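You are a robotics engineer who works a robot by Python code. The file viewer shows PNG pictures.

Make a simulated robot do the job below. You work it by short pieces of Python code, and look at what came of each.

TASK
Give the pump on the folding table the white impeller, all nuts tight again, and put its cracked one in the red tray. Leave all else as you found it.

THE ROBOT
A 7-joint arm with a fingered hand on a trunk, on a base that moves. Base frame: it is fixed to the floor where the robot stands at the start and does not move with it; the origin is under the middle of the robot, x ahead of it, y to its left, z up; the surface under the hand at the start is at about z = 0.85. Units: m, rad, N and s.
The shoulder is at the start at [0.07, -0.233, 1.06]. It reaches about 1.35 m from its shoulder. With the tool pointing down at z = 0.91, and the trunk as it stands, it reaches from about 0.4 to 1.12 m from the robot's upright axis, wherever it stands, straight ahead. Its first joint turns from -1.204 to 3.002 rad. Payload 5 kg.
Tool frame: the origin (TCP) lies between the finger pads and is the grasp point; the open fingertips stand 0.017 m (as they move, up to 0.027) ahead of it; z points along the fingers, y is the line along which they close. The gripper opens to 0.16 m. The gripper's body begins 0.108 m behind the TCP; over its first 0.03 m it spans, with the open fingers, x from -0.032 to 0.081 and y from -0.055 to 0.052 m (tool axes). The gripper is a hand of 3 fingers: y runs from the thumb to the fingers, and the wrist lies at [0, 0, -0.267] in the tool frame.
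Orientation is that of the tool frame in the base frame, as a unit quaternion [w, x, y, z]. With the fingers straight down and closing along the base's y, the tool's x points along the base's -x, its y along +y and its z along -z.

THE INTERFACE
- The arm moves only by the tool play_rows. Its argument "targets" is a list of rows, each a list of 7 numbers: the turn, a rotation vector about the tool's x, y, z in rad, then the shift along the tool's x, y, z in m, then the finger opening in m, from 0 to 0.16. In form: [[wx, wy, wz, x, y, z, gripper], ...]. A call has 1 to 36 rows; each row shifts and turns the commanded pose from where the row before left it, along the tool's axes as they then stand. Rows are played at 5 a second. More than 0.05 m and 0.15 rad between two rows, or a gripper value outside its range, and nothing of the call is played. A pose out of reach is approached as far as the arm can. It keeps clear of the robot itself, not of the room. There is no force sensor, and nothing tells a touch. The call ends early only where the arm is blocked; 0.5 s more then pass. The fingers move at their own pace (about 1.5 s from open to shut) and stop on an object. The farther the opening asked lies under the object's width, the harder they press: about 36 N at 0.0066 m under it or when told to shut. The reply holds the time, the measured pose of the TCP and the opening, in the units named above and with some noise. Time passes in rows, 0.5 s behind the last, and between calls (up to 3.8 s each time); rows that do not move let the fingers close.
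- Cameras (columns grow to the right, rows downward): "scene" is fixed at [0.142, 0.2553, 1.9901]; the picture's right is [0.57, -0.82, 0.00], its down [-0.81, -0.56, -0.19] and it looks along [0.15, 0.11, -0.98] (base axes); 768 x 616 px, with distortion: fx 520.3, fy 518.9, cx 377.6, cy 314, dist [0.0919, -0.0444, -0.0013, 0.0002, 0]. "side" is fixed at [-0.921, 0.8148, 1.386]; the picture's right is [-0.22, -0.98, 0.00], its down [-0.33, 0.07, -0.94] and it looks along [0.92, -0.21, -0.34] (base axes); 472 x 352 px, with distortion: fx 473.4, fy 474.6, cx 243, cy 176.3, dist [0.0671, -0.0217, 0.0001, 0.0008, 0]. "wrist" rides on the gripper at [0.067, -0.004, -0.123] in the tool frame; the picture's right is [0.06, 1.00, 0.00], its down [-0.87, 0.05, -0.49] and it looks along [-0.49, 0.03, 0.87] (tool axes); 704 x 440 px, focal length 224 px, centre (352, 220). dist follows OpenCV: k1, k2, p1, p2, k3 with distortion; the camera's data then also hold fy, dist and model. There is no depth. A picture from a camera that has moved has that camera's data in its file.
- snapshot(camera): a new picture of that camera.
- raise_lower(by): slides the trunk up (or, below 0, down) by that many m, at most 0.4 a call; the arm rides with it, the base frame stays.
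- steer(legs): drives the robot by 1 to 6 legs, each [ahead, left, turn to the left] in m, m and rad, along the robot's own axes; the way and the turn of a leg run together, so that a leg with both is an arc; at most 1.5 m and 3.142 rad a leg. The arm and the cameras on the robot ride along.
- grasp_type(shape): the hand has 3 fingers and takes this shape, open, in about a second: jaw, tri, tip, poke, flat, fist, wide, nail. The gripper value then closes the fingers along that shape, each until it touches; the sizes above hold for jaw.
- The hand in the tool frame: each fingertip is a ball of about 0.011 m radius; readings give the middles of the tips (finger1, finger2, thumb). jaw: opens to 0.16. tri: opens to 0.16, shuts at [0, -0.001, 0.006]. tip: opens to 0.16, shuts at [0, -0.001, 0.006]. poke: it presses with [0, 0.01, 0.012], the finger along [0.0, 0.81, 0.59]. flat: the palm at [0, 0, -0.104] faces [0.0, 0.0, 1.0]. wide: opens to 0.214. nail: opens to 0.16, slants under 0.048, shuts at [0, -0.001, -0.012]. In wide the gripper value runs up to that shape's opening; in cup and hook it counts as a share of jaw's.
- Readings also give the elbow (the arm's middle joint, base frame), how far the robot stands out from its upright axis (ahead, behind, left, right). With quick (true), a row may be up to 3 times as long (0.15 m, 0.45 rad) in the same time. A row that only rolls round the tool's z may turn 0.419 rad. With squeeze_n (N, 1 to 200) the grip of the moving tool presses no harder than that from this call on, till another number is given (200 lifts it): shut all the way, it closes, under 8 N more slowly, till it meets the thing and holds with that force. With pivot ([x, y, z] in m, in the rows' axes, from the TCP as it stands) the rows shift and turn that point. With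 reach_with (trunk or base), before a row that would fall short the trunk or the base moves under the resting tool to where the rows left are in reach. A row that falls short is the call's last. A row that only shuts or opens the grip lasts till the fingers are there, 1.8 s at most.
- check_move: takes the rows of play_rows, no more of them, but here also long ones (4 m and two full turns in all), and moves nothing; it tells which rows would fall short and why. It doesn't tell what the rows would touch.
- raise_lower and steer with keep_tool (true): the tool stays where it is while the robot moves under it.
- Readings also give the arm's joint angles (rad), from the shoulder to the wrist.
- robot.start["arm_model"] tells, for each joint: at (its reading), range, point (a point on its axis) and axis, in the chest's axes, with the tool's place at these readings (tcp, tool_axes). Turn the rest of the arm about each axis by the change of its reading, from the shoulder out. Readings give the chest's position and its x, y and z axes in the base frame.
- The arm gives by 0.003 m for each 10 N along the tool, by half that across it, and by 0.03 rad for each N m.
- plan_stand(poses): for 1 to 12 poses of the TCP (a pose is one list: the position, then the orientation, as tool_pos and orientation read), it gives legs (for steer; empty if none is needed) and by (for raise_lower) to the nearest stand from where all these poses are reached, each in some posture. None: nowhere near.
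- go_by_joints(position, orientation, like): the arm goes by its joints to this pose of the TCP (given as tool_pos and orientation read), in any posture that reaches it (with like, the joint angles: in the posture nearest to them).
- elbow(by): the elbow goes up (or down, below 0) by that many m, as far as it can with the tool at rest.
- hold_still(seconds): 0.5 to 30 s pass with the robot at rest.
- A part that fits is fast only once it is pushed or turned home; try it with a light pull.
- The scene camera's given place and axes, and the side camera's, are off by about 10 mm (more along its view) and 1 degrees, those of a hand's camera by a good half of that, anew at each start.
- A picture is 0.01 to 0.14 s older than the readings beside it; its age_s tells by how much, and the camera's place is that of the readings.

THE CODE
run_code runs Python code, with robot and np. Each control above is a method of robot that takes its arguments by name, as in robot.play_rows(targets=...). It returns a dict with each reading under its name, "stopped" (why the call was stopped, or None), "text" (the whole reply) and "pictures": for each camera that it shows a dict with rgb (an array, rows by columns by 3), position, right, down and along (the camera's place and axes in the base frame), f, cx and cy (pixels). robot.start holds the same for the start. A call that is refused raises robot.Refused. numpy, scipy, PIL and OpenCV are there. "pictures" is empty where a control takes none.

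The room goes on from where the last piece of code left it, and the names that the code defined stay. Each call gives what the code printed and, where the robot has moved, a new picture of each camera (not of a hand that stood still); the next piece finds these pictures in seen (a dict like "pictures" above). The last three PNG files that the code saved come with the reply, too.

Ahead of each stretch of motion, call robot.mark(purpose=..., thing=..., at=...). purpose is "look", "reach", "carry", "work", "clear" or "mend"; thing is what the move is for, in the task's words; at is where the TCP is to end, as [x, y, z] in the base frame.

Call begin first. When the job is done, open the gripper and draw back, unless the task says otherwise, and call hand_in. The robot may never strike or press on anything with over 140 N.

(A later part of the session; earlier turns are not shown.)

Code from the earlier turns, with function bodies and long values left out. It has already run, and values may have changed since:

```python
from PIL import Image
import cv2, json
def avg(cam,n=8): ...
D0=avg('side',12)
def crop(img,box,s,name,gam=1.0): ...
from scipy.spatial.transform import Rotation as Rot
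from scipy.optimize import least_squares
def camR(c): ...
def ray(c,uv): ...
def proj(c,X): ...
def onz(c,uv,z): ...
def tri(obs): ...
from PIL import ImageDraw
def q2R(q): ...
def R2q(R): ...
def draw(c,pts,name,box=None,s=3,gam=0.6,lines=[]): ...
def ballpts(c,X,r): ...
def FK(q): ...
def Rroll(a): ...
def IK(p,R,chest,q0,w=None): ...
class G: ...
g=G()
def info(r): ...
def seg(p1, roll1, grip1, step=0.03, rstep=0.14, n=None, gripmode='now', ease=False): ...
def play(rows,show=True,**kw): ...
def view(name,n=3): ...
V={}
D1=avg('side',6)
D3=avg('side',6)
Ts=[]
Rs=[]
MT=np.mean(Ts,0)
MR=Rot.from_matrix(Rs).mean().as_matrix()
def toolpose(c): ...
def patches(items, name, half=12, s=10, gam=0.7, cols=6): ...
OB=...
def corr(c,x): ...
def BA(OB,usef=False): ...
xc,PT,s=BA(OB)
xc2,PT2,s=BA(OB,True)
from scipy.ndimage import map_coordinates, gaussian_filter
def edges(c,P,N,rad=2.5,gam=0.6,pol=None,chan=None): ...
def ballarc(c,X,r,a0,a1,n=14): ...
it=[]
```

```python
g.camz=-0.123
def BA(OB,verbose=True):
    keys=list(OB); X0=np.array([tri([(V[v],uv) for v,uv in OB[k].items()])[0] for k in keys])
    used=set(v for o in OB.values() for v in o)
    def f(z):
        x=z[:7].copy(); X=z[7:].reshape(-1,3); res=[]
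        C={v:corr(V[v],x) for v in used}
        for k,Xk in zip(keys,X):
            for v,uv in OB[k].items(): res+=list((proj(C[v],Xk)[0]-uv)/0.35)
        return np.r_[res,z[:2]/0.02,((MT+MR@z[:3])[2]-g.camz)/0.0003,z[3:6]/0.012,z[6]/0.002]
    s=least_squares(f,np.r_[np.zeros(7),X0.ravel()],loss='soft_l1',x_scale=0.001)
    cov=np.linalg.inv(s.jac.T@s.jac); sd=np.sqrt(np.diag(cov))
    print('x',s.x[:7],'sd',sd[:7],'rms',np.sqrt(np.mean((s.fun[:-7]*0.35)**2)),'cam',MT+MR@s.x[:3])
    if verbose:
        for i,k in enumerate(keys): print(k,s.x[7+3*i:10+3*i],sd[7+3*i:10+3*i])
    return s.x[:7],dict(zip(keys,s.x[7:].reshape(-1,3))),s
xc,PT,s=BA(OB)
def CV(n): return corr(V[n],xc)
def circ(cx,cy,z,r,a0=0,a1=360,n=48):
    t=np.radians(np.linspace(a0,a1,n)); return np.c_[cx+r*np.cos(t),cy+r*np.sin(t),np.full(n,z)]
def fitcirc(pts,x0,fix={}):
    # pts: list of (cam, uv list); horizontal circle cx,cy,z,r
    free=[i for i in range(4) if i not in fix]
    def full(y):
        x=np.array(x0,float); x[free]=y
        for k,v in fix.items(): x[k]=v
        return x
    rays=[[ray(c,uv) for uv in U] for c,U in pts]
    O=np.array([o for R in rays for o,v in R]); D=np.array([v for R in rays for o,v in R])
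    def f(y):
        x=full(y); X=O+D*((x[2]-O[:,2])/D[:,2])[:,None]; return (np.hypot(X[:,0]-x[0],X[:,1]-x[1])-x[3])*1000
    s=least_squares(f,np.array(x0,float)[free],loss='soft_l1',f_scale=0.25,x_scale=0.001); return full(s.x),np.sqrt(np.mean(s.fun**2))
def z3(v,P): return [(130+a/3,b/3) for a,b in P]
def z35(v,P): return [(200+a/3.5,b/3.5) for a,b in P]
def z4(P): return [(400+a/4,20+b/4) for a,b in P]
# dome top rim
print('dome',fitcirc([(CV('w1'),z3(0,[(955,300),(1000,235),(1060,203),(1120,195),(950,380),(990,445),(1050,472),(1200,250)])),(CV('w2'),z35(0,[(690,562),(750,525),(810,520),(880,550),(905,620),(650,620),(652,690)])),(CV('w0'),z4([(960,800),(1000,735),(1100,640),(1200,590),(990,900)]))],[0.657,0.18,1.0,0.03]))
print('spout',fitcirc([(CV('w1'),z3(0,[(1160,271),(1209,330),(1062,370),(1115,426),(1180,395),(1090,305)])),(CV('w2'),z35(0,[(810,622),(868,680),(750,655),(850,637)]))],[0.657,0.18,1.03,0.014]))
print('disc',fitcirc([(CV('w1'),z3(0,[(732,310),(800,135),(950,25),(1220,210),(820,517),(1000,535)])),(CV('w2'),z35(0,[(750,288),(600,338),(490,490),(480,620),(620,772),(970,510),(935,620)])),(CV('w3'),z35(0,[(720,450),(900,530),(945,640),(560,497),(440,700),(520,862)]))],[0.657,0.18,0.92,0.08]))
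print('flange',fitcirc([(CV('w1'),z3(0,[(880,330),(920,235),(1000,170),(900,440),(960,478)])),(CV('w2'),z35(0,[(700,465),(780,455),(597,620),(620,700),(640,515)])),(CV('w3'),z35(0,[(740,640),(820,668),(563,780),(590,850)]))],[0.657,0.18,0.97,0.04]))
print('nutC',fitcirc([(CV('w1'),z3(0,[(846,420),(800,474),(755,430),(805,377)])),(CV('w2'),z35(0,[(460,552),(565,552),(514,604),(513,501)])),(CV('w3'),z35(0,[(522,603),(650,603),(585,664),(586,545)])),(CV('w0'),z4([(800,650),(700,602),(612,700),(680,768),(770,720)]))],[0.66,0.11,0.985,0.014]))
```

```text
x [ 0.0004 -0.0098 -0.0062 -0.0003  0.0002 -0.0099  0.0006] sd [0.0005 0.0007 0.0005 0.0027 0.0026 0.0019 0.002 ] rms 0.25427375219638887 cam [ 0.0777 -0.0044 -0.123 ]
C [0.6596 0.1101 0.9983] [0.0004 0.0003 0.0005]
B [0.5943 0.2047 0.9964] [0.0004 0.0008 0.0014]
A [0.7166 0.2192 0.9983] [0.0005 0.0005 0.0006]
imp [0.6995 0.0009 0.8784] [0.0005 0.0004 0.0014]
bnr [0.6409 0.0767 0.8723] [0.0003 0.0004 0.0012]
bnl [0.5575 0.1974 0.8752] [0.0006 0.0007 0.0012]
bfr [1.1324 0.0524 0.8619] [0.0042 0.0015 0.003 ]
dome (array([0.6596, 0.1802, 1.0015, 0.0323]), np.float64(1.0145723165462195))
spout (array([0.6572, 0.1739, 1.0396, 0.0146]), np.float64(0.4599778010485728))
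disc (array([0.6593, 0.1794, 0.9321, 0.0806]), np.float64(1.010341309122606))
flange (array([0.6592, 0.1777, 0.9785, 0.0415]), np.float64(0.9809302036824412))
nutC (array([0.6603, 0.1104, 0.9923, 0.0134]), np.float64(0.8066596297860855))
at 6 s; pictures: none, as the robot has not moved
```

```python
def autocirc(views,x0,fix={},rads=(3,2,1.2),chan=None,pol=None,minm=0.03,n=60,gam=0.6):
    # views: list of (name,a0,a1) arcs in world degrees
    x=np.array(x0,float)
    for rad in rads:
        pts=[]
        for v,a0,a1 in views:
            c=CV(v) if isinstance(v,str) else v; m=max(4,int(n*(a1-a0)/360))
            P=proj(c,circ(*x,a0,a1,m)); T=proj(c,circ(*x,a0+0.5,a1+0.5,m))-P; N=np.c_[T[:,1],-T[:,0]]; N/=np.linalg.norm(N,axis=1)[:,None]
            N*=np.sign(((P-proj(c,x[:3]))*N).sum(1))[:,None]
            E,mm=edges(c,P,N,rad,gam=gam,chan=chan,pol=pol); ok=(mm>minm)&(E[:,0]>2)&(E[:,1]>2)&(E[:,0]<c['rgb'].shape[1]-2)&(E[:,1]<c['rgb'].shape[0]-2)
            if ok.any(): pts.append((c,E[ok]))
        x,e=fitcirc(pts,x,fix)
    return x,round(e,2),sum(len(p[1]) for p in pts)
def away(v,x,half=80):
    c=CV(v); a=np.degrees(np.arctan2(x[1]-c['position'][1],x[0]-c['position'][0])); return (v,a-half,a+half)
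def toward(v,x,half=80):
    v,a,b=away(v,x,half); return (v,a+180,b+180)
M={}
for k,vs in (('C',['w0','w1','w2','w3']),('B',['w2','w3']),('A',['w0','w1','w3'])):
    x0=[*PT[k][:2],0.9923,0.0134]
    M['nut'+k]=autocirc([away(v,x0,85) for v in vs],x0,chan=[1,0,-1],pol=-1,fix={3:0.0135}); print(k,M['nut'+k],autocirc([away(v,x0,85) for v in vs],x0,chan=[1,0,-1],pol=-1))
M['disc']=autocirc([('w1',0,360),('w2',0,360),('w3',0,360)],[0.6593,0.1794,0.9321,0.0806],pol=1,minm=0.2,n=120); print(M['disc'])
M['dome']=autocirc([('w1',0,360),('w2',90,290),('w0',200,330)],[0.6596,0.1802,1.0015,0.0323]); print(M['dome'])
M['spin']=autocirc([('w1',0,360),('w2',90,270)],[0.6572,0.1769,1.0396,0.011],pol=1); print(M['spin'])
def overlay(v,circles,name,box,s=4,gam=0.6):
    c=CV(v) if isinstance(v,str) else v
    draw(c,np.vstack([proj(c,circ(*x,n=max(20,int(x[3]*2000)))) for x in circles]),name,box,s,gam)
cs=[m[0] for m in M.values()]
overlay('w1',cs,'a.png',(350,0,570,200),5); overlay('w0',cs,'b.png',(480,40,704,300),4.5)
```

```text
C (array([0.6605, 0.1106, 0.9914, 0.0135]), np.float64(0.43), 95) (array([0.6605, 0.1105, 0.9914, 0.0135]), np.float64(0.43), 95)
B (array([0.5949, 0.2026, 0.9924, 0.0135]), np.float64(0.3), 47) (array([0.5945, 0.2033, 0.9925, 0.0127]), np.float64(0.19), 51)
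A (array([0.7162, 0.2184, 0.9923, 0.0135]), np.float64(0.51), 80) (array([0.7165, 0.2191, 0.9927, 0.0125]), np.float64(0.34), 79)
(array([0.6595, 0.1791, 0.934 , 0.0806]), np.float64(0.36), 255)
(array([0.6614, 0.1818, 1.0008, 0.0328]), np.float64(0.32), 86)
(array([0.65  , 0.1632, 1.0638, 0.0098]), np.float64(0.29), 52)
at 6 s; pictures: a.png, b.png
```

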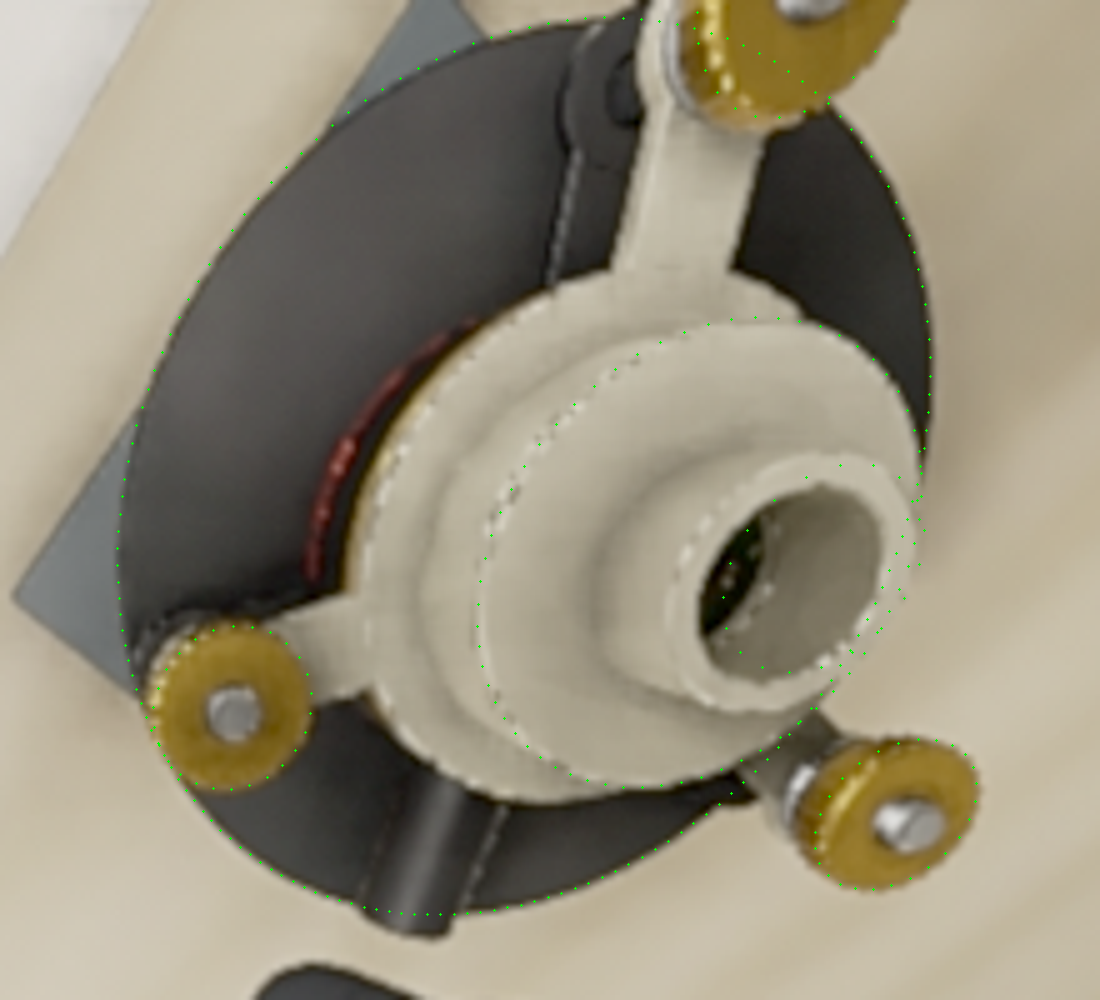

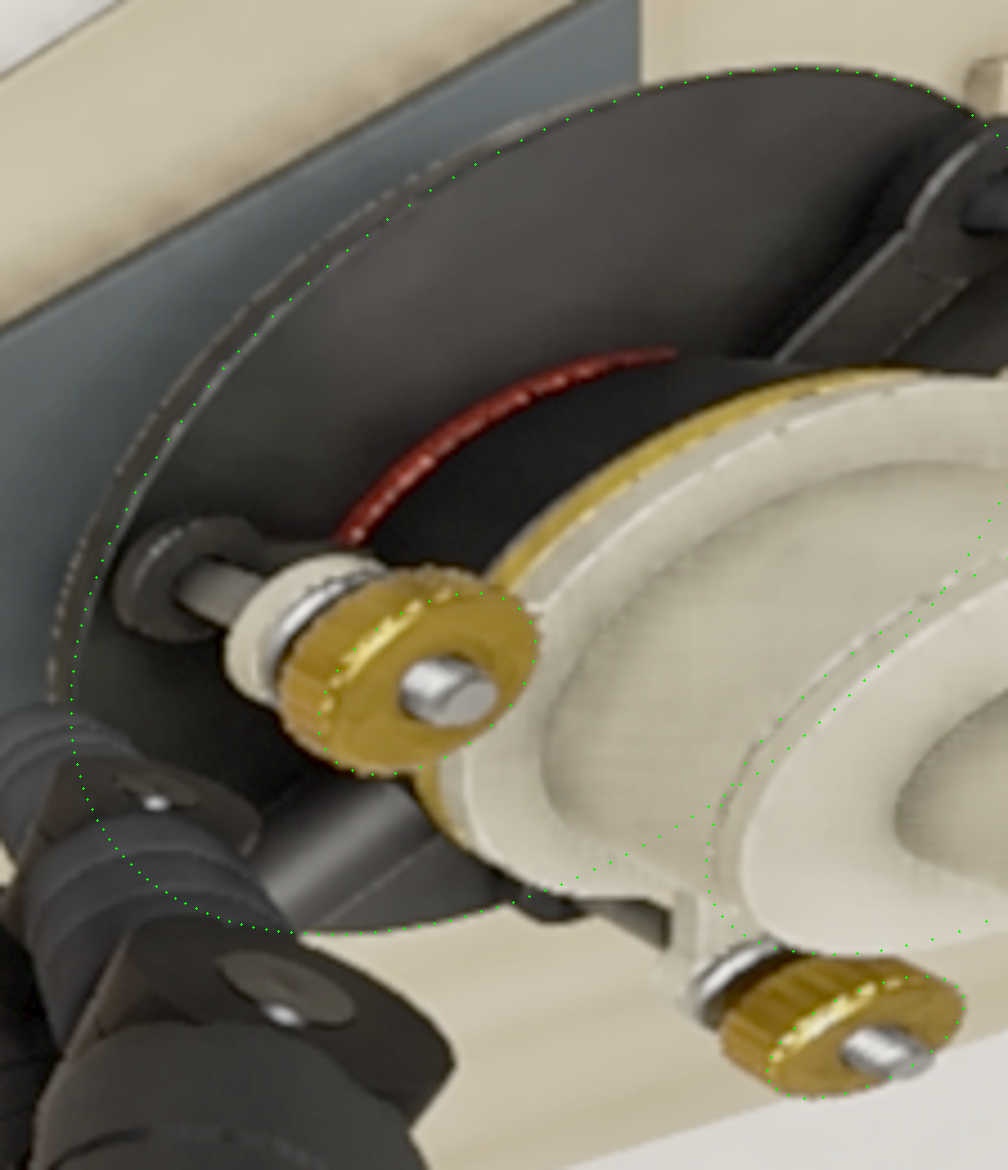

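```python
PC=np.array([0.6595,0.1791])
def z45(P): return [(480+a/4.5,40+b/4.5) for a,b in P]
def z5(P): return [(350+a/5,b/5) for a,b in P]
C=[0.6601,0.1103]; A=[0.7166,0.2192]
def zr(pts,cen,z0,r0,r=None):
    fx={0:cen[0],1:cen[1]}
    if r: fx[3]=r
    return fitcirc(pts,[*cen,z0,r0],fx)
print('nut lower',zr([(CV('w0'),z45([(280,700),(290,660),(330,610),(400,572),(440,568),(300,742)]))],C,0.985,0.013),zr([(CV('w0'),z45([(280,700),(290,660),(330,610),(400,572),(440,568),(300,742)]))],C,0.985,0.013,0.013))
print('washer',zr([(CV('w0'),z45([(266,650),(290,605),(335,577),(375,572),(275,690)]))],C,0.975,0.009))
print('lug',zr([(CV('w0'),z45([(226,655),(245,600),(290,565),(335,556),(245,692)]))],C,0.97,0.01))
print('blacklug',zr([(CV('w0'),z45([(135,590),(160,545),(205,522),(245,525),(150,630)]))],C,0.94,0.01))
print('dome',zr([(CV('w0'),z45([(722,850),(760,745),(860,640),(950,565)])),(CV('w1'),z5([(490,520),(570,410),(640,360),(492,700),(560,770)]))],PC,1.0,0.032))
print('dome base',zr([(CV('w0'),z45([(542,770),(600,610),(720,510),(880,462),(590,840)]))],PC,0.975,0.032))
print('flange top',zr([(CV('w0'),z45([(465,780),(560,580),(700,460),(870,395),(490,850)]))],PC,0.975,0.04))
print('spout',zr([(CV('w1'),z5([(830,452),(915,540),(675,600),(770,712),(720,490),(880,650)]))],PC,1.03,0.014))
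print('spout in',zr([(CV('w1'),z5([(830,486),(884,555),(700,610),(760,680),(740,520),(850,640)]))],PC,1.03,0.011))
print('oring',zr([(CV('w0'),z45([(342,538),(450,435),(560,378),(660,353)])),(CV('w1'),z5([(312,570),(345,455),(440,345)]))],PC,0.94,0.04))
crop(V['w0']['rgb'],(520,150,620,220),12,'a.png',0.6)
crop(V['w0']['rgb'],(625,235,704,295),14,'b.png',0.6)
```

```text
nut lower (array([0.6601, 0.1103, 0.9845, 0.0142]), np.float64(0.3406482886787804)) (array([0.6601, 0.1103, 0.9832, 0.013 ]), np.float64(0.7553833082111115))
washer (array([0.6601, 0.1103, 0.9753, 0.0111]), np.float64(0.9229474823427475))
lug (array([0.6601, 0.1103, 0.9683, 0.0116]), np.float64(0.3858828014926561))
blacklug (array([0.6601, 0.1103, 0.9438, 0.0112]), np.float64(0.5184204791637737))
dome (array([0.6595, 0.1791, 1.001 , 0.0307]), np.float64(1.1858931297575361))
dome base (array([0.6595, 0.1791, 0.9745, 0.0318]), np.float64(0.9294404475815575))
flange top (array([0.6595, 0.1791, 0.9742, 0.0412]), np.float64(0.5330780189628244))
spout (array([0.6595, 0.1791, 1.0317, 0.0157]), np.float64(0.902378241660568))
spout in (array([0.6595, 0.1791, 1.0307, 0.0117]), np.float64(0.3037364845187833))
oring (array([0.6595, 0.1791, 0.9357, 0.0402]), np.float64(0.5725988671668989))
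at 6 s; pictures: a.png, b.png
```

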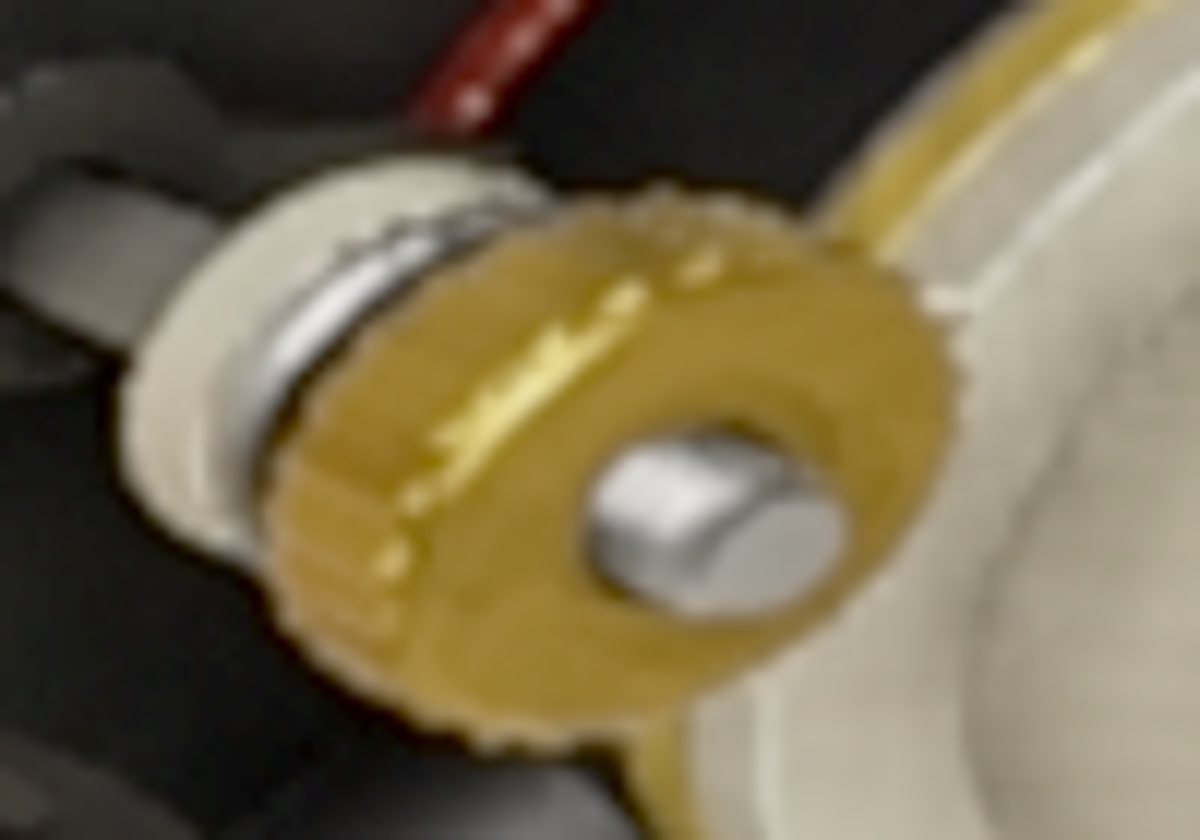

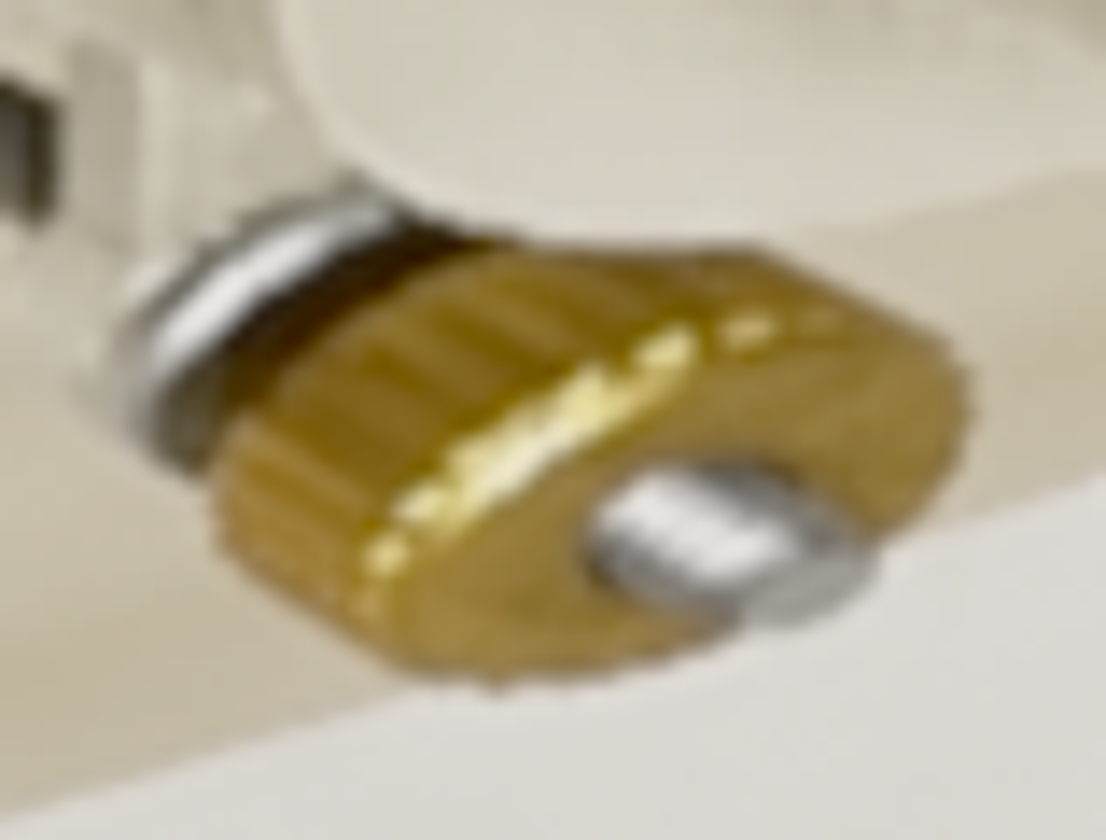

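```python
def intool(v,uv,x):
    c=CV(v); p,R=toolpose(V[v]); o,d=ray(c,uv); o=R.T@(o-p); d=R.T@d; return o+d*(x-o[0])/d[0]
for v,P in (('w1',z3(0,[(980,624),(1172,757),(408,668),(170,790)])),('w2',z35(0,[(872,724),(1100,875),(250,778),(0,0)])),('w3',z35(0,[(852,720),(1075,872),(276,778),(10,905)]))):
    print(v,V[v]['read']['fingertips'],[intool(v,uv,x) for uv,x in zip(P,(0.025,0.027,0.011,0.014))])
def handpts(w):
    # spheres (tool frame) for tip centres w/2+0.011 off the middle
    y=w/2+0.011; S=[]
    def cap(a,b,r,n=6):
        for s in np.linspace(0,1,n): S.append([*(np.array(a)*(1-s)+np.array(b)*s),r])
    for x in (0.015,-0.015):
        k1=[x,y+0.018,-0.010]; k2=[x,y*0.6+0.037,-0.052]
        cap([x,y,0.006],k1,0.011); cap(k1,k2,0.0115); S.append([*k1,0.013])
    k1=[0,-y-0.009,-0.012]; k2=[0,-y*0.6-0.050,-0.052]
    cap([0,-y,0.005],k1,0.011); cap(k1,k2,0.012); S.append([*k1,0.013])
    return np.array(S)
def dcyl(P,cen,r,z1):
    dr=np.hypot(P[:,0]-cen[0],P[:,1]-cen[1])-r; dz=P[:,2]-z1
    return np.where((dr>0)&(dz>0),np.hypot(dr,dz),np.maximum(dr,dz))
def clear(p,roll,w):
    S=handpts(w); P=p+S[:,:3]@Rroll(roll).T
    return min((dcyl(P,PC,r,z)-S[:,3]).min() for r,z in ((0.032,1.002),(0.0157,1.031),(0.041,0.974)))
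for zt in (0.994,0.997,1.002):
  for w in (0.0235,0.036):
    print(zt,w,[(a,round(1000*clear(np.array([*C,zt])+Rroll(np.radians(-90+a))@[0,0.0026,0],np.radians(-90+a),w))) for a in range(-90,91,10)])
```

```text
w1 [[0.0157, 0.0393, 0.006], [-0.015, 0.0395, 0.0066], [-0.0001, -0.0423, 0.005]] [array([ 0.025 ,  0.0587, -0.0079]), array([ 0.027 ,  0.0668, -0.0506]), array([ 0.011 , -0.0486, -0.0142]), array([ 0.014 , -0.0663, -0.0539])]
w2 [[0.0156, 0.0353, 0.0059], [-0.0144, 0.0348, 0.0063], [-0.0005, -0.0358, 0.004]] [array([ 0.025 ,  0.0546, -0.007 ]), array([ 0.027 ,  0.065 , -0.0492]), array([ 0.011 , -0.0458, -0.0134]), array([ 0.014 ,  0.1408, -0.4   ])]
w3 [[0.0151, 0.0307, 0.0068], [-0.0149, 0.0293, 0.006], [-0.0002, -0.0325, 0.0044]] [array([ 0.025 ,  0.0517, -0.0059]), array([ 0.027 ,  0.0622, -0.0489]), array([ 0.011 , -0.0418, -0.0129]), array([ 0.014 , -0.0619, -0.0505])]
0.994 0.0235 [(-90, -7), (-80, -5), (-70, -2), (-60, 2), (-50, 6), (-40, 10), (-30, 14), (-20, 17), (-10, 16), (0, 12), (10, 8), (20, 5), (30, 0), (40, -7), (50, -11), (60, -13), (70, -13), (80, -12), (90, -11)]
0.994 0.036 [(-90, -12), (-80, -8), (-70, -6), (-60, -2), (-50, 3), (-40, 9), (-30, 13), (-20, 17), (-10, 20), (0, 14), (10, 10), (20, 6), (30, 1), (40, -7), (50, -12), (60, -15), (70, -16), (80, -15), (90, -13)]
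0.997 0.0235 [(-90, -7), (-80, -4), (-70, 0), (-60, 3), (-50, 7), (-40, 11), (-30, 16), (-20, 19), (-10, 18), (0, 14), (10, 11), (20, 6), (30, 1), (40, -6), (50, -10), (60, -12), (70, -12), (80, -11), (90, -9)]
0.997 0.036 [(-90, -10), (-80, -8), (-70, -4), (-60, -1), (-50, 4), (-40, 10), (-30, 15), (-20, 19), (-10, 21), (0, 16), (10, 12), (20, 7), (30, 1), (40, -6), (50, -12), (60, -15), (70, -16), (80, -14), (90, -12)]
1.002 0.0235 [(-90, -4), (-80, -2), (-70, 3), (-60, 6), (-50, 9), (-40, 13), (-30, 18), (-20, 22), (-10, 21), (0, 16), (10, 11), (20, 6), (30, 1), (40, -4), (50, -8), (60, -10), (70, -10), (80, -7), (90, -6)]
1.002 0.036 [(-90, -6), (-80, -4), (-70, -1), (-60, 2), (-50, 7), (-40, 12), (-30, 17), (-20, 22), (-10, 24), (0, 19), (10, 13), (20, 7), (30, 1), (40, -5), (50, -11), (60, -12), (70, -13), (80, -11), (90, -10)]
at 6 s; pictures: none, as the robot has not moved
```

```python
def now():
    c=robot.snapshot(camera='wrist')['pictures']['wrist']; return toolpose(c)
p,R=now(); print(p,g.p,Rot.from_matrix(R@g.R.T).as_rotvec(), toolpose(V['w3'])[0])
def handpts(w):
    y=w/2+0.011; S=[]
    def cap(a,b,r,n=6):
        for s in np.linspace(0,1,n): S.append([*(np.array(a)*(1-s)+np.array(b)*s),r])
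    for x in (0.015,-0.015):
        k1=[x,0.0517+0.72*(y-0.030),-0.0059-0.2*(y-0.03)]; k2=[x,0.0622+0.5*(y-0.03),-0.049]
        cap([x,y,0.006],k1,0.011); cap(k1,k2,0.011); S.append([*k1,0.012])
    k1=[0,-0.0418-0.72*(y-0.031),-0.013]; k2=[0,-0.062-0.5*(y-0.031),-0.0505]
    cap([0,-y-0.001,0.005],k1,0.011); cap(k1,k2,0.012); S.append([*k1,0.013])
    return np.array(S)
for zt in (0.994,1.0):
  for w in (0.0235,0.036):
    print(zt,w,[(a,round(1000*clear(np.array([*C,zt])+Rroll(np.radians(-90+a))@[0,0.003,0],np.radians(-90+a),w))) for a in range(-70,41,5)])
```

```text
[0.6836 0.1235 1.0372] [0.685 0.122 1.035] [0.008 0.005 0.007] [0.6836 0.1235 1.0372]
0.994 0.0235 [(-70, -4), (-65, -2), (-60, 0), (-55, 2), (-50, 4), (-45, 7), (-40, 10), (-35, 13), (-30, 14), (-25, 16), (-20, 17), (-15, 19), (-10, 16), (-5, 14), (0, 12), (5, 10), (10, 8), (15, 7), (20, 5), (25, 4), (30, 1), (35, -2), (40, -6)]
0.994 0.036 [(-70, -6), (-65, -5), (-60, -3), (-55, 0), (-50, 3), (-45, 6), (-40, 9), (-35, 12), (-30, 13), (-25, 15), (-20, 17), (-15, 19), (-10, 20), (-5, 17), (0, 14), (5, 12), (10, 10), (15, 7), (20, 6), (25, 4), (30, 1), (35, -2), (40, -6)]
1.0 0.0235 [(-70, 0), (-65, 2), (-60, 3), (-55, 5), (-50, 7), (-45, 9), (-40, 12), (-35, 14), (-30, 17), (-25, 19), (-20, 21), (-15, 22), (-10, 20), (-5, 18), (0, 16), (5, 14), (10, 11), (15, 9), (20, 6), (25, 4), (30, 1), (35, -2), (40, -6)]
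1.0 0.036 [(-70, -3), (-65, -1), (-60, 1), (-55, 3), (-50, 6), (-45, 8), (-40, 11), (-35, 14), (-30, 17), (-25, 19), (-20, 21), (-15, 23), (-10, 23), (-5, 21), (0, 18), (5, 16), (10, 13), (15, 10), (20, 7), (25, 4), (30, 1), (35, -2), (40, -6)]
at 6 s; pictures: none, as the robot has not moved
```

```python
OFF=0.002
def nutpose(cen,roll,z,off=OFF): return np.array([cen[0],cen[1],z])-Rroll(roll)@[0,off,0]
for w in (0.022,0.032):
    print(w,[(a,round(1000*clear(nutpose(C,np.radians(-90+a),0.9945),np.radians(-90+a),w))) for a in range(-70,46,5)])
robot.mark(purpose='reach',thing='nearest nut of the pump',at=list(nutpose(C,-1.12,0.9945)))
r=play(seg(nutpose(C,-1.12,1.018),-1.12,0.036,step=0.015)+seg(nutpose(C,-1.12,0.9945),-1.12,0.036,step=0.008))
view('c0'); p,R=now(); print(p,Rot.from_matrix(R@g.R.T).as_rotvec())
overlay('c0',[[*C,0.992,0.014],[*C,0.998,0.0035],[*PC,1.002,0.032]],'a.png',(270,140,480,300),5)
```

```text
0.022 [(-70, -6), (-65, -4), (-60, -2), (-55, 0), (-50, 3), (-45, 6), (-40, 9), (-35, 12), (-30, 14), (-25, 16), (-20, 17), (-15, 16), (-10, 14), (-5, 12), (0, 11), (5, 9), (10, 8), (15, 7), (20, 6), (25, 4), (30, 1), (35, -3), (40, -7), (45, -10)]
0.032 [(-70, -7), (-65, -6), (-60, -4), (-55, -1), (-50, 2), (-45, 5), (-40, 9), (-35, 12), (-30, 14), (-25, 16), (-20, 18), (-15, 18), (-10, 16), (-5, 14), (0, 12), (5, 10), (10, 9), (15, 7), (20, 6), (25, 4), (30, 1), (35, -2), (40, -7), (45, -11)]
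t 7.9 pos [0.6622, 0.1117, 0.9949] cmd [0.6619 0.1094 0.9945] roll -1.12 dR [ 0.001  0.003 -0.007] w 0.0368 stop None
  tips [[0.0153, 0.0286, 0.0048], [-0.0147, 0.0289, 0.0066], [0.0006, -0.0295, 0.0054]] q [2.475, 0.101, -2.128, 1.805, -0.916, 0.775, 0.593]
[0.6627 0.1113 0.9946] [ 0.0018  0.004  -0.0055]
at 8 s; pictures: scene, wrist, side, a.png
```

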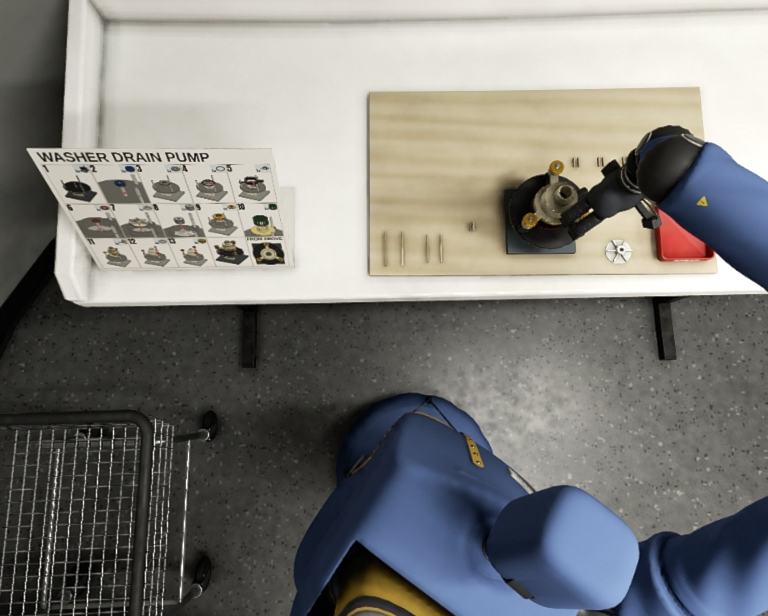

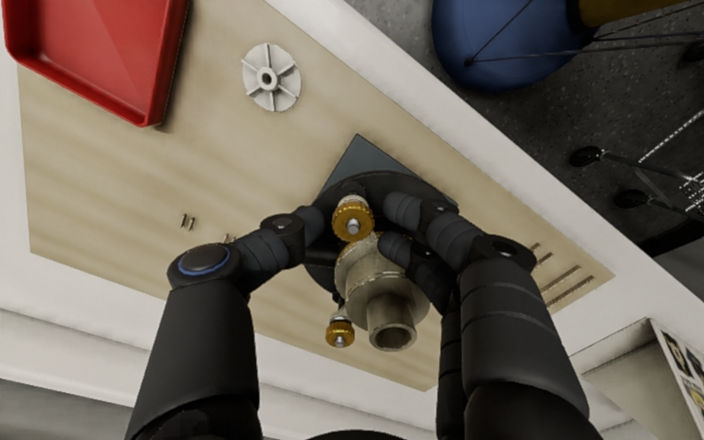

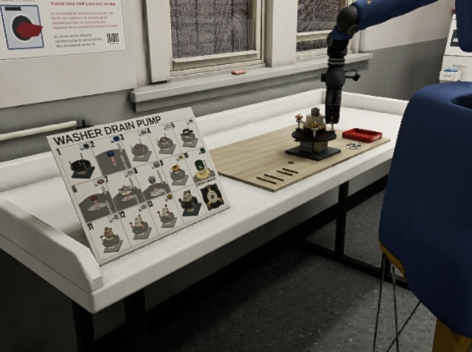

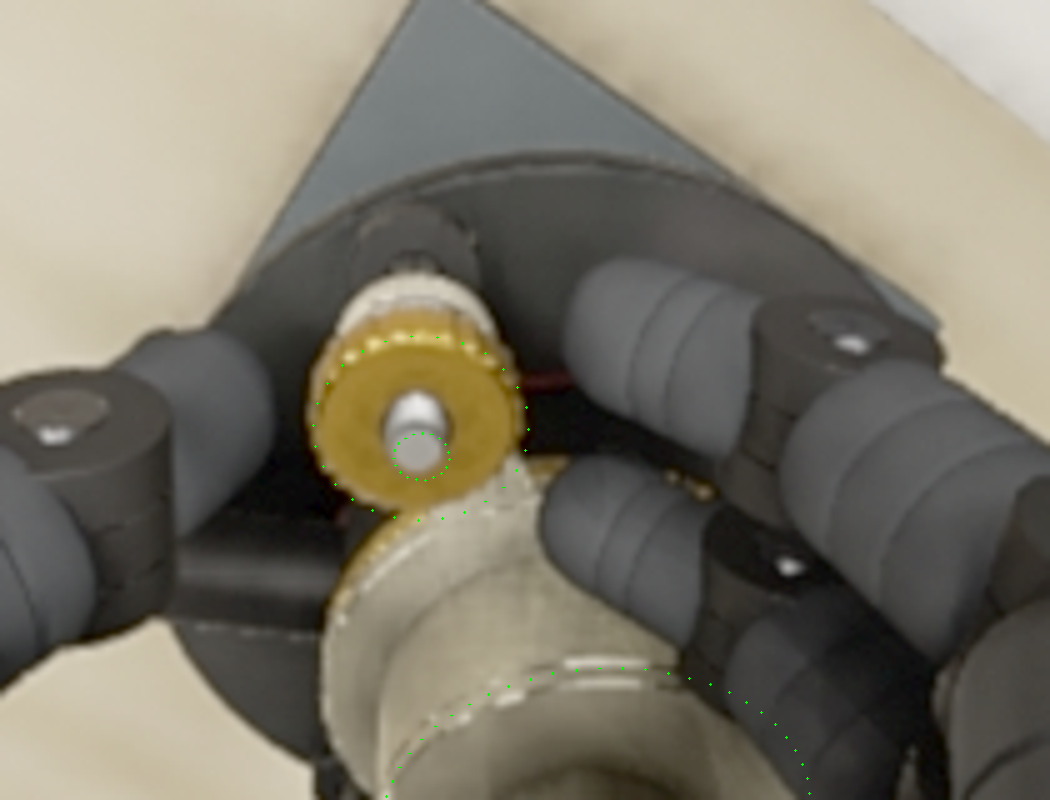

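```python
def arc(cen,z1,roll1,grip,rstep=0.145,off=OFF,n=None):
    r0=g.roll; z0=g.p[2]; n=n or int(np.ceil(abs(roll1-r0)/rstep-1e-9)); rows=[]
    for i in range(1,n+1):
        a=r0+(roll1-r0)*i/n; rows+=seg(nutpose(cen,a,z0+(z1-z0)*i/n,off),a,grip,n=1)
    return rows
def grip(w): return seg(g.p,g.roll,w,n=1)
robot.mark(purpose='work',thing='nearest nut of the pump',at=list(nutpose(C,-2.42,0.995)))
r=play(grip(0.0),squeeze_n=40); view('c1'); p,R=now(); print(p,Rot.from_matrix(R@g.R.T).as_rotvec())
r=play(arc(C,0.995,-2.42,0.0)); view('c2'); p,R=now(); print(p,Rot.from_matrix(R@g.R.T).as_rotvec())
def nutview(vs,cen,z,name='a.png',half=36,s=7):
    patches([(CV(v),proj(CV(v),[*cen,z])[0],v,np.vstack([proj(CV(v),circ(*cen,z,0.0135,n=30)),proj(CV(v),circ(*cen,0.998,0.0033,n=14))])) for v in vs],name,half=half,s=s,cols=3)
nutview(['c0','c1','c2'],C,0.992)
```

```text
t 9.3 pos [0.6621, 0.1119, 0.995] cmd [0.6619 0.1094 0.9945] roll -1.12 dR [-0.001  0.002 -0.007] w 0.0127 stop None
  tips [[0.0146, 0.0164, 0.0067], [-0.0155, 0.0117, 0.006], [-0.0008, -0.0222, 0.0056]] q [2.477, 0.101, -2.128, 1.806, -0.916, 0.775, 0.593]
[0.6622 0.1125 0.9947] [ 0.0006  0.0011 -0.0055]
t 12.0 pos [0.6606, 0.1145, 0.9957] cmd [0.6614 0.1118 0.995 ] roll -2.42 dR [0.001 0.004 0.   ] w 0.0066 stop None
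  tips [[0.0146, 0.0164, 0.0067], [-0.0154, -0.0109, -0.0019], [0.001, -0.0157, 0.0022]] q [2.545, 0.058, -2.224, 1.817, -0.764, 0.813, -0.648]
[0.6617 0.1151 0.9948] [ 0.0011  0.0043 -0.    ]
at 12 s; pictures: scene, wrist, side, a.png
```

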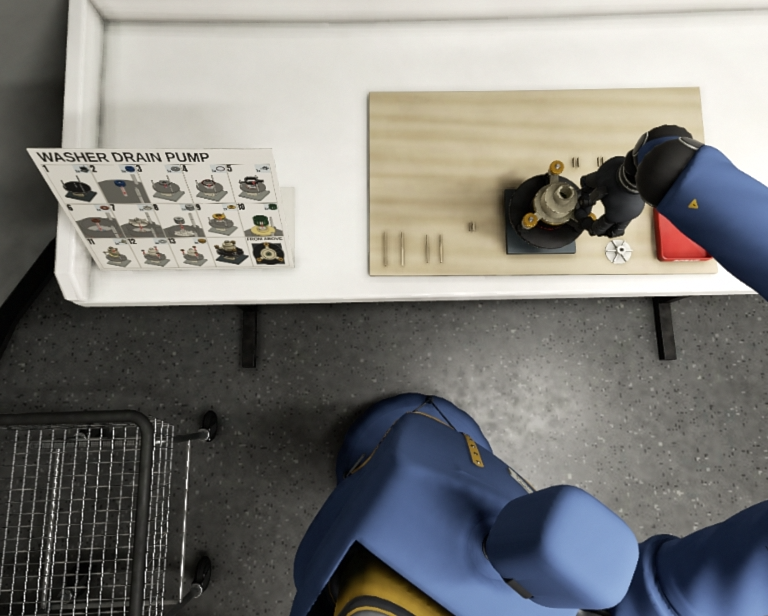

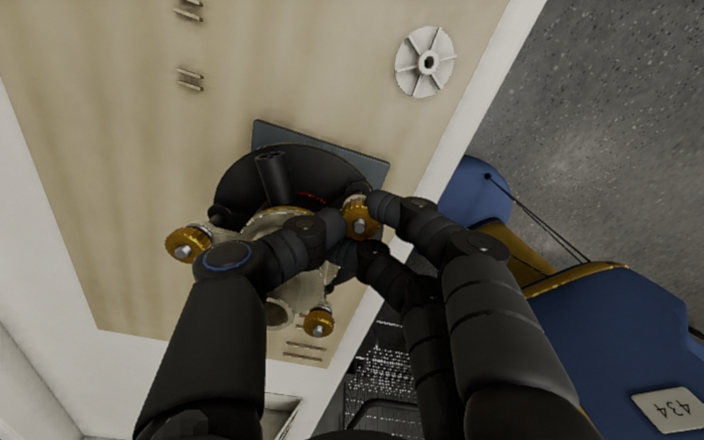

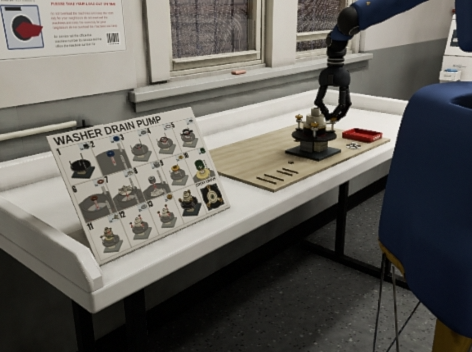

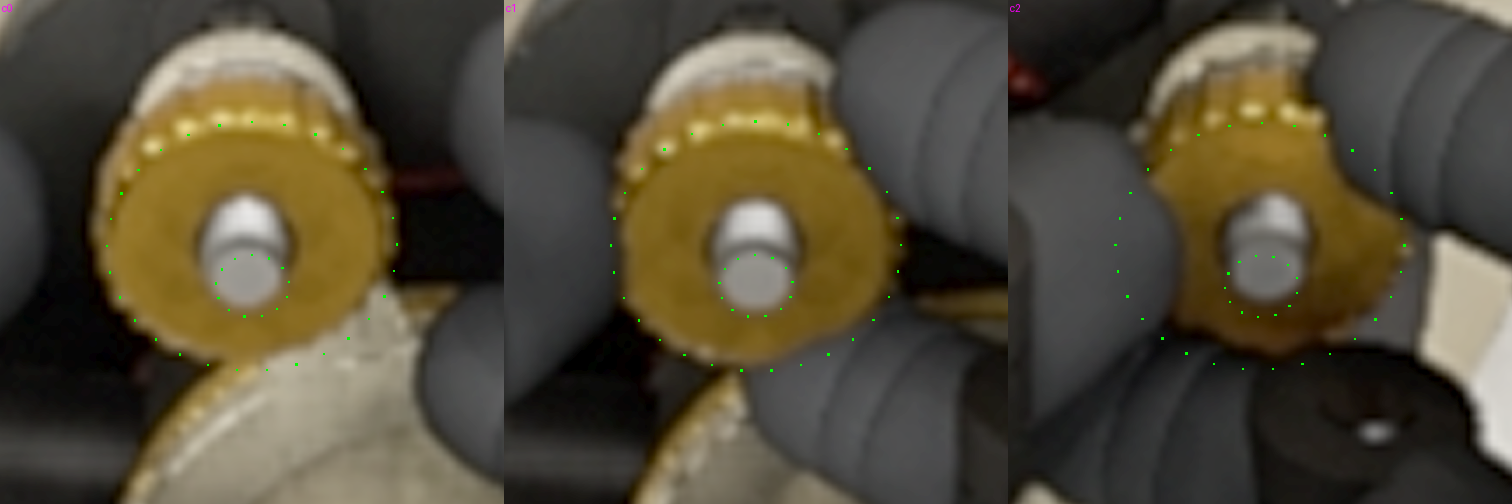

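```python
D4=avg('side',8)
# side camera corrected on pump points
P3=np.array([[*A,0.998],[0.5945,0.2040,0.998],[*C,0.998],[*PC,1.031],PT['imp'],PT['bnr']])
U=np.array([(299,114.2),(315,122.2),(333,116.2),(315.3,108.3),(353.5,143),(340.8,149.5)])
s=least_squares(lambda x:np.r_[((proj(corr(D0,x),P3)-U)/0.4).ravel(),x[:2]/0.01,x[2]/0.02,x[3:]/0.017],np.zeros(6),x_scale=0.01); xd=s.x; print(xd,(s.fun[:12]*0.4).round(1))
it=[]
for D,v in ((D0,'w0'),(D1,'w1'),(D3,'w3'),(D4,'c2')):
    c=corr(D,xd); p,R=toolpose(V[v]); X=[p+R@np.array(f) for f in V[v]['read']['fingertips']]
    it.append((c,proj(c,np.mean(X,0)*0.75+0.25*X[2])[0],v,np.vstack([ballarc(c,x,0.011,0,360,12)[0] for x in X]+[proj(c,P3)])))
patches(it,'a.png',half=32,s=11,cols=2,gam=0.7)
```

```text
[ 0.0029 -0.0032 -0.0063 -0.0056  0.0043  0.0045] [ 0.1  0.2  0.  -0.4 -0.3 -0.1  0.1 -0.1 -0.3 -0.2  0.3  0.5]
at 12 s; pictures: a.png
```

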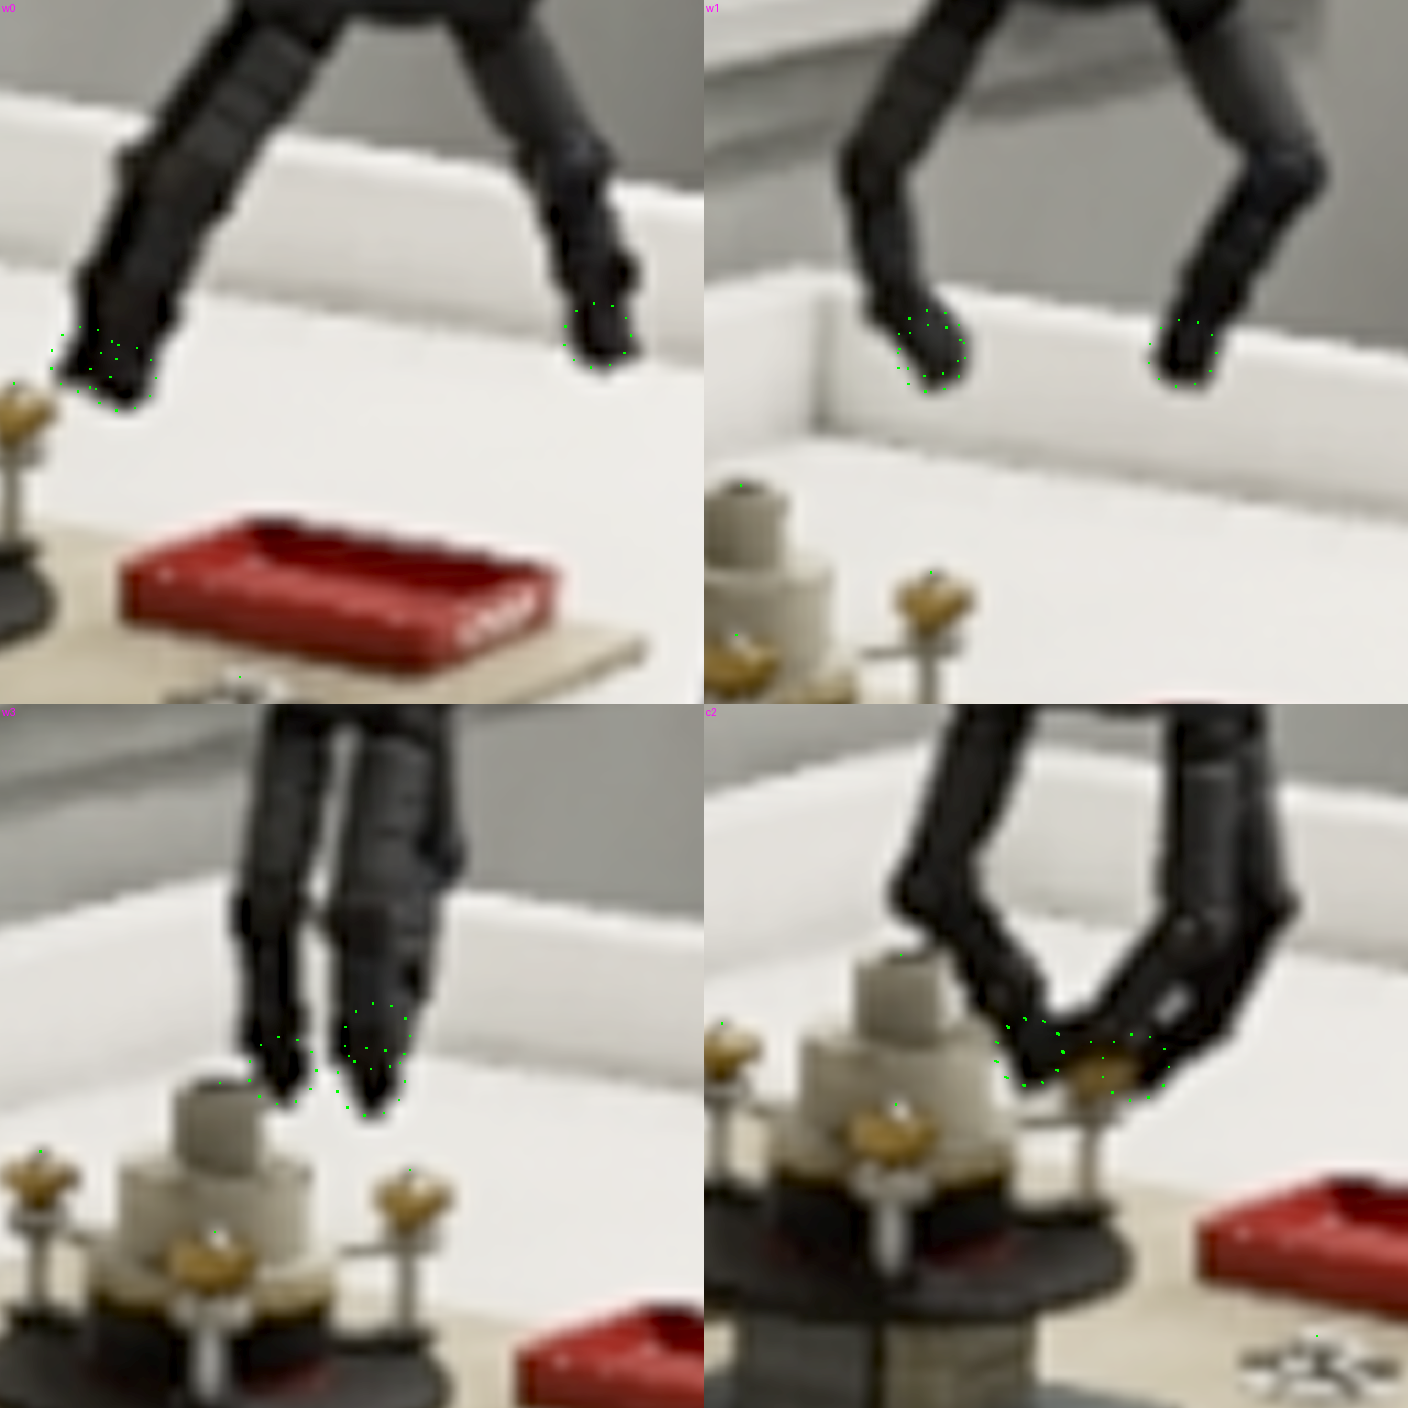

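```python
print([ (l['chest position'],l['robot x, y, heading']) for l in g.log])
g.b=np.array([0.0005,0.002,0.0])
def nutpose(cen,roll,z,off=OFF): return np.array([cen[0],cen[1],z])-Rroll(roll)@[0,off,0]-g.b
def rel(cen,z=0.992):
    p,R=now(); d=R.T@(np.array([cen[0],cen[1],z])-p); print('  tcp',p,'err',((p-g.p)*1000).round(1),'thing in tool mm',(d*1000).round(1),'tilt',Rot.from_matrix(R@g.R.T).as_rotvec().round(4)); return p,R,d
r=play(grip(0.034)); rel(C); view('c3')
r=play(arc(C,0.9945,-1.15,0.034,off=0.003)); rel(C); view('c4')
nutview(['c0','c3','c4'],C,0.992)
```

```text
[([0.0045, -0.0015, 1.0594], [0.0028, -0.0007, 0.005]), ([0.0042, -0.002, 1.0606], [0.0028, -0.0007, 0.005]), ([0.004, -0.0021, 1.059], [0.0028, -0.0007, 0.005]), ([0.0042, -0.0013, 1.0596], [0.0028, -0.0007, 0.005]), ([0.0042, -0.0012, 1.0595], [0.0028, -0.0007, 0.005]), ([0.0044, -0.0008, 1.06], [0.0028, -0.0007, 0.005])]
t 13.5 pos [0.6614, 0.1138, 0.9957] cmd [0.6614 0.1118 0.995 ] roll -2.42 dR [ 0.003  0.001 -0.   ] w 0.0353 stop None
  tips [[0.0156, 0.028, 0.0054], [-0.0142, 0.0295, 0.0066], [-0.0003, -0.0292, 0.0046]] q [2.545, 0.059, -2.224, 1.817, -0.764, 0.812, -0.648]
  tcp [0.6606 0.1131 0.9954] err [-0.8  1.3  0.4] thing in tool mm [1.5 2.5 3.4] tilt [ 0.0022  0.0033 -0.0021]
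t 15.8 pos [0.6611, 0.1091, 0.9955] cmd [0.6623 0.1071 0.9945] roll -1.15 dR [0.004 0.    0.   ] w 0.0347 stop None
  tips [[0.0156, 0.028, 0.0054], [-0.0148, 0.0276, 0.0057], [-0.0003, -0.0292, 0.0046]] q [2.423, 0.134, -2.054, 1.799, -1.025, 0.74, 0.517]
  tcp [0.663  0.108  0.9966] err [0.6 1.  2.1] thing in tool mm [-0.9  3.5  4.6] tilt [ 0.0047  0.0016 -0.0008]
at 16 s; pictures: scene, wrist, side, a.png
```

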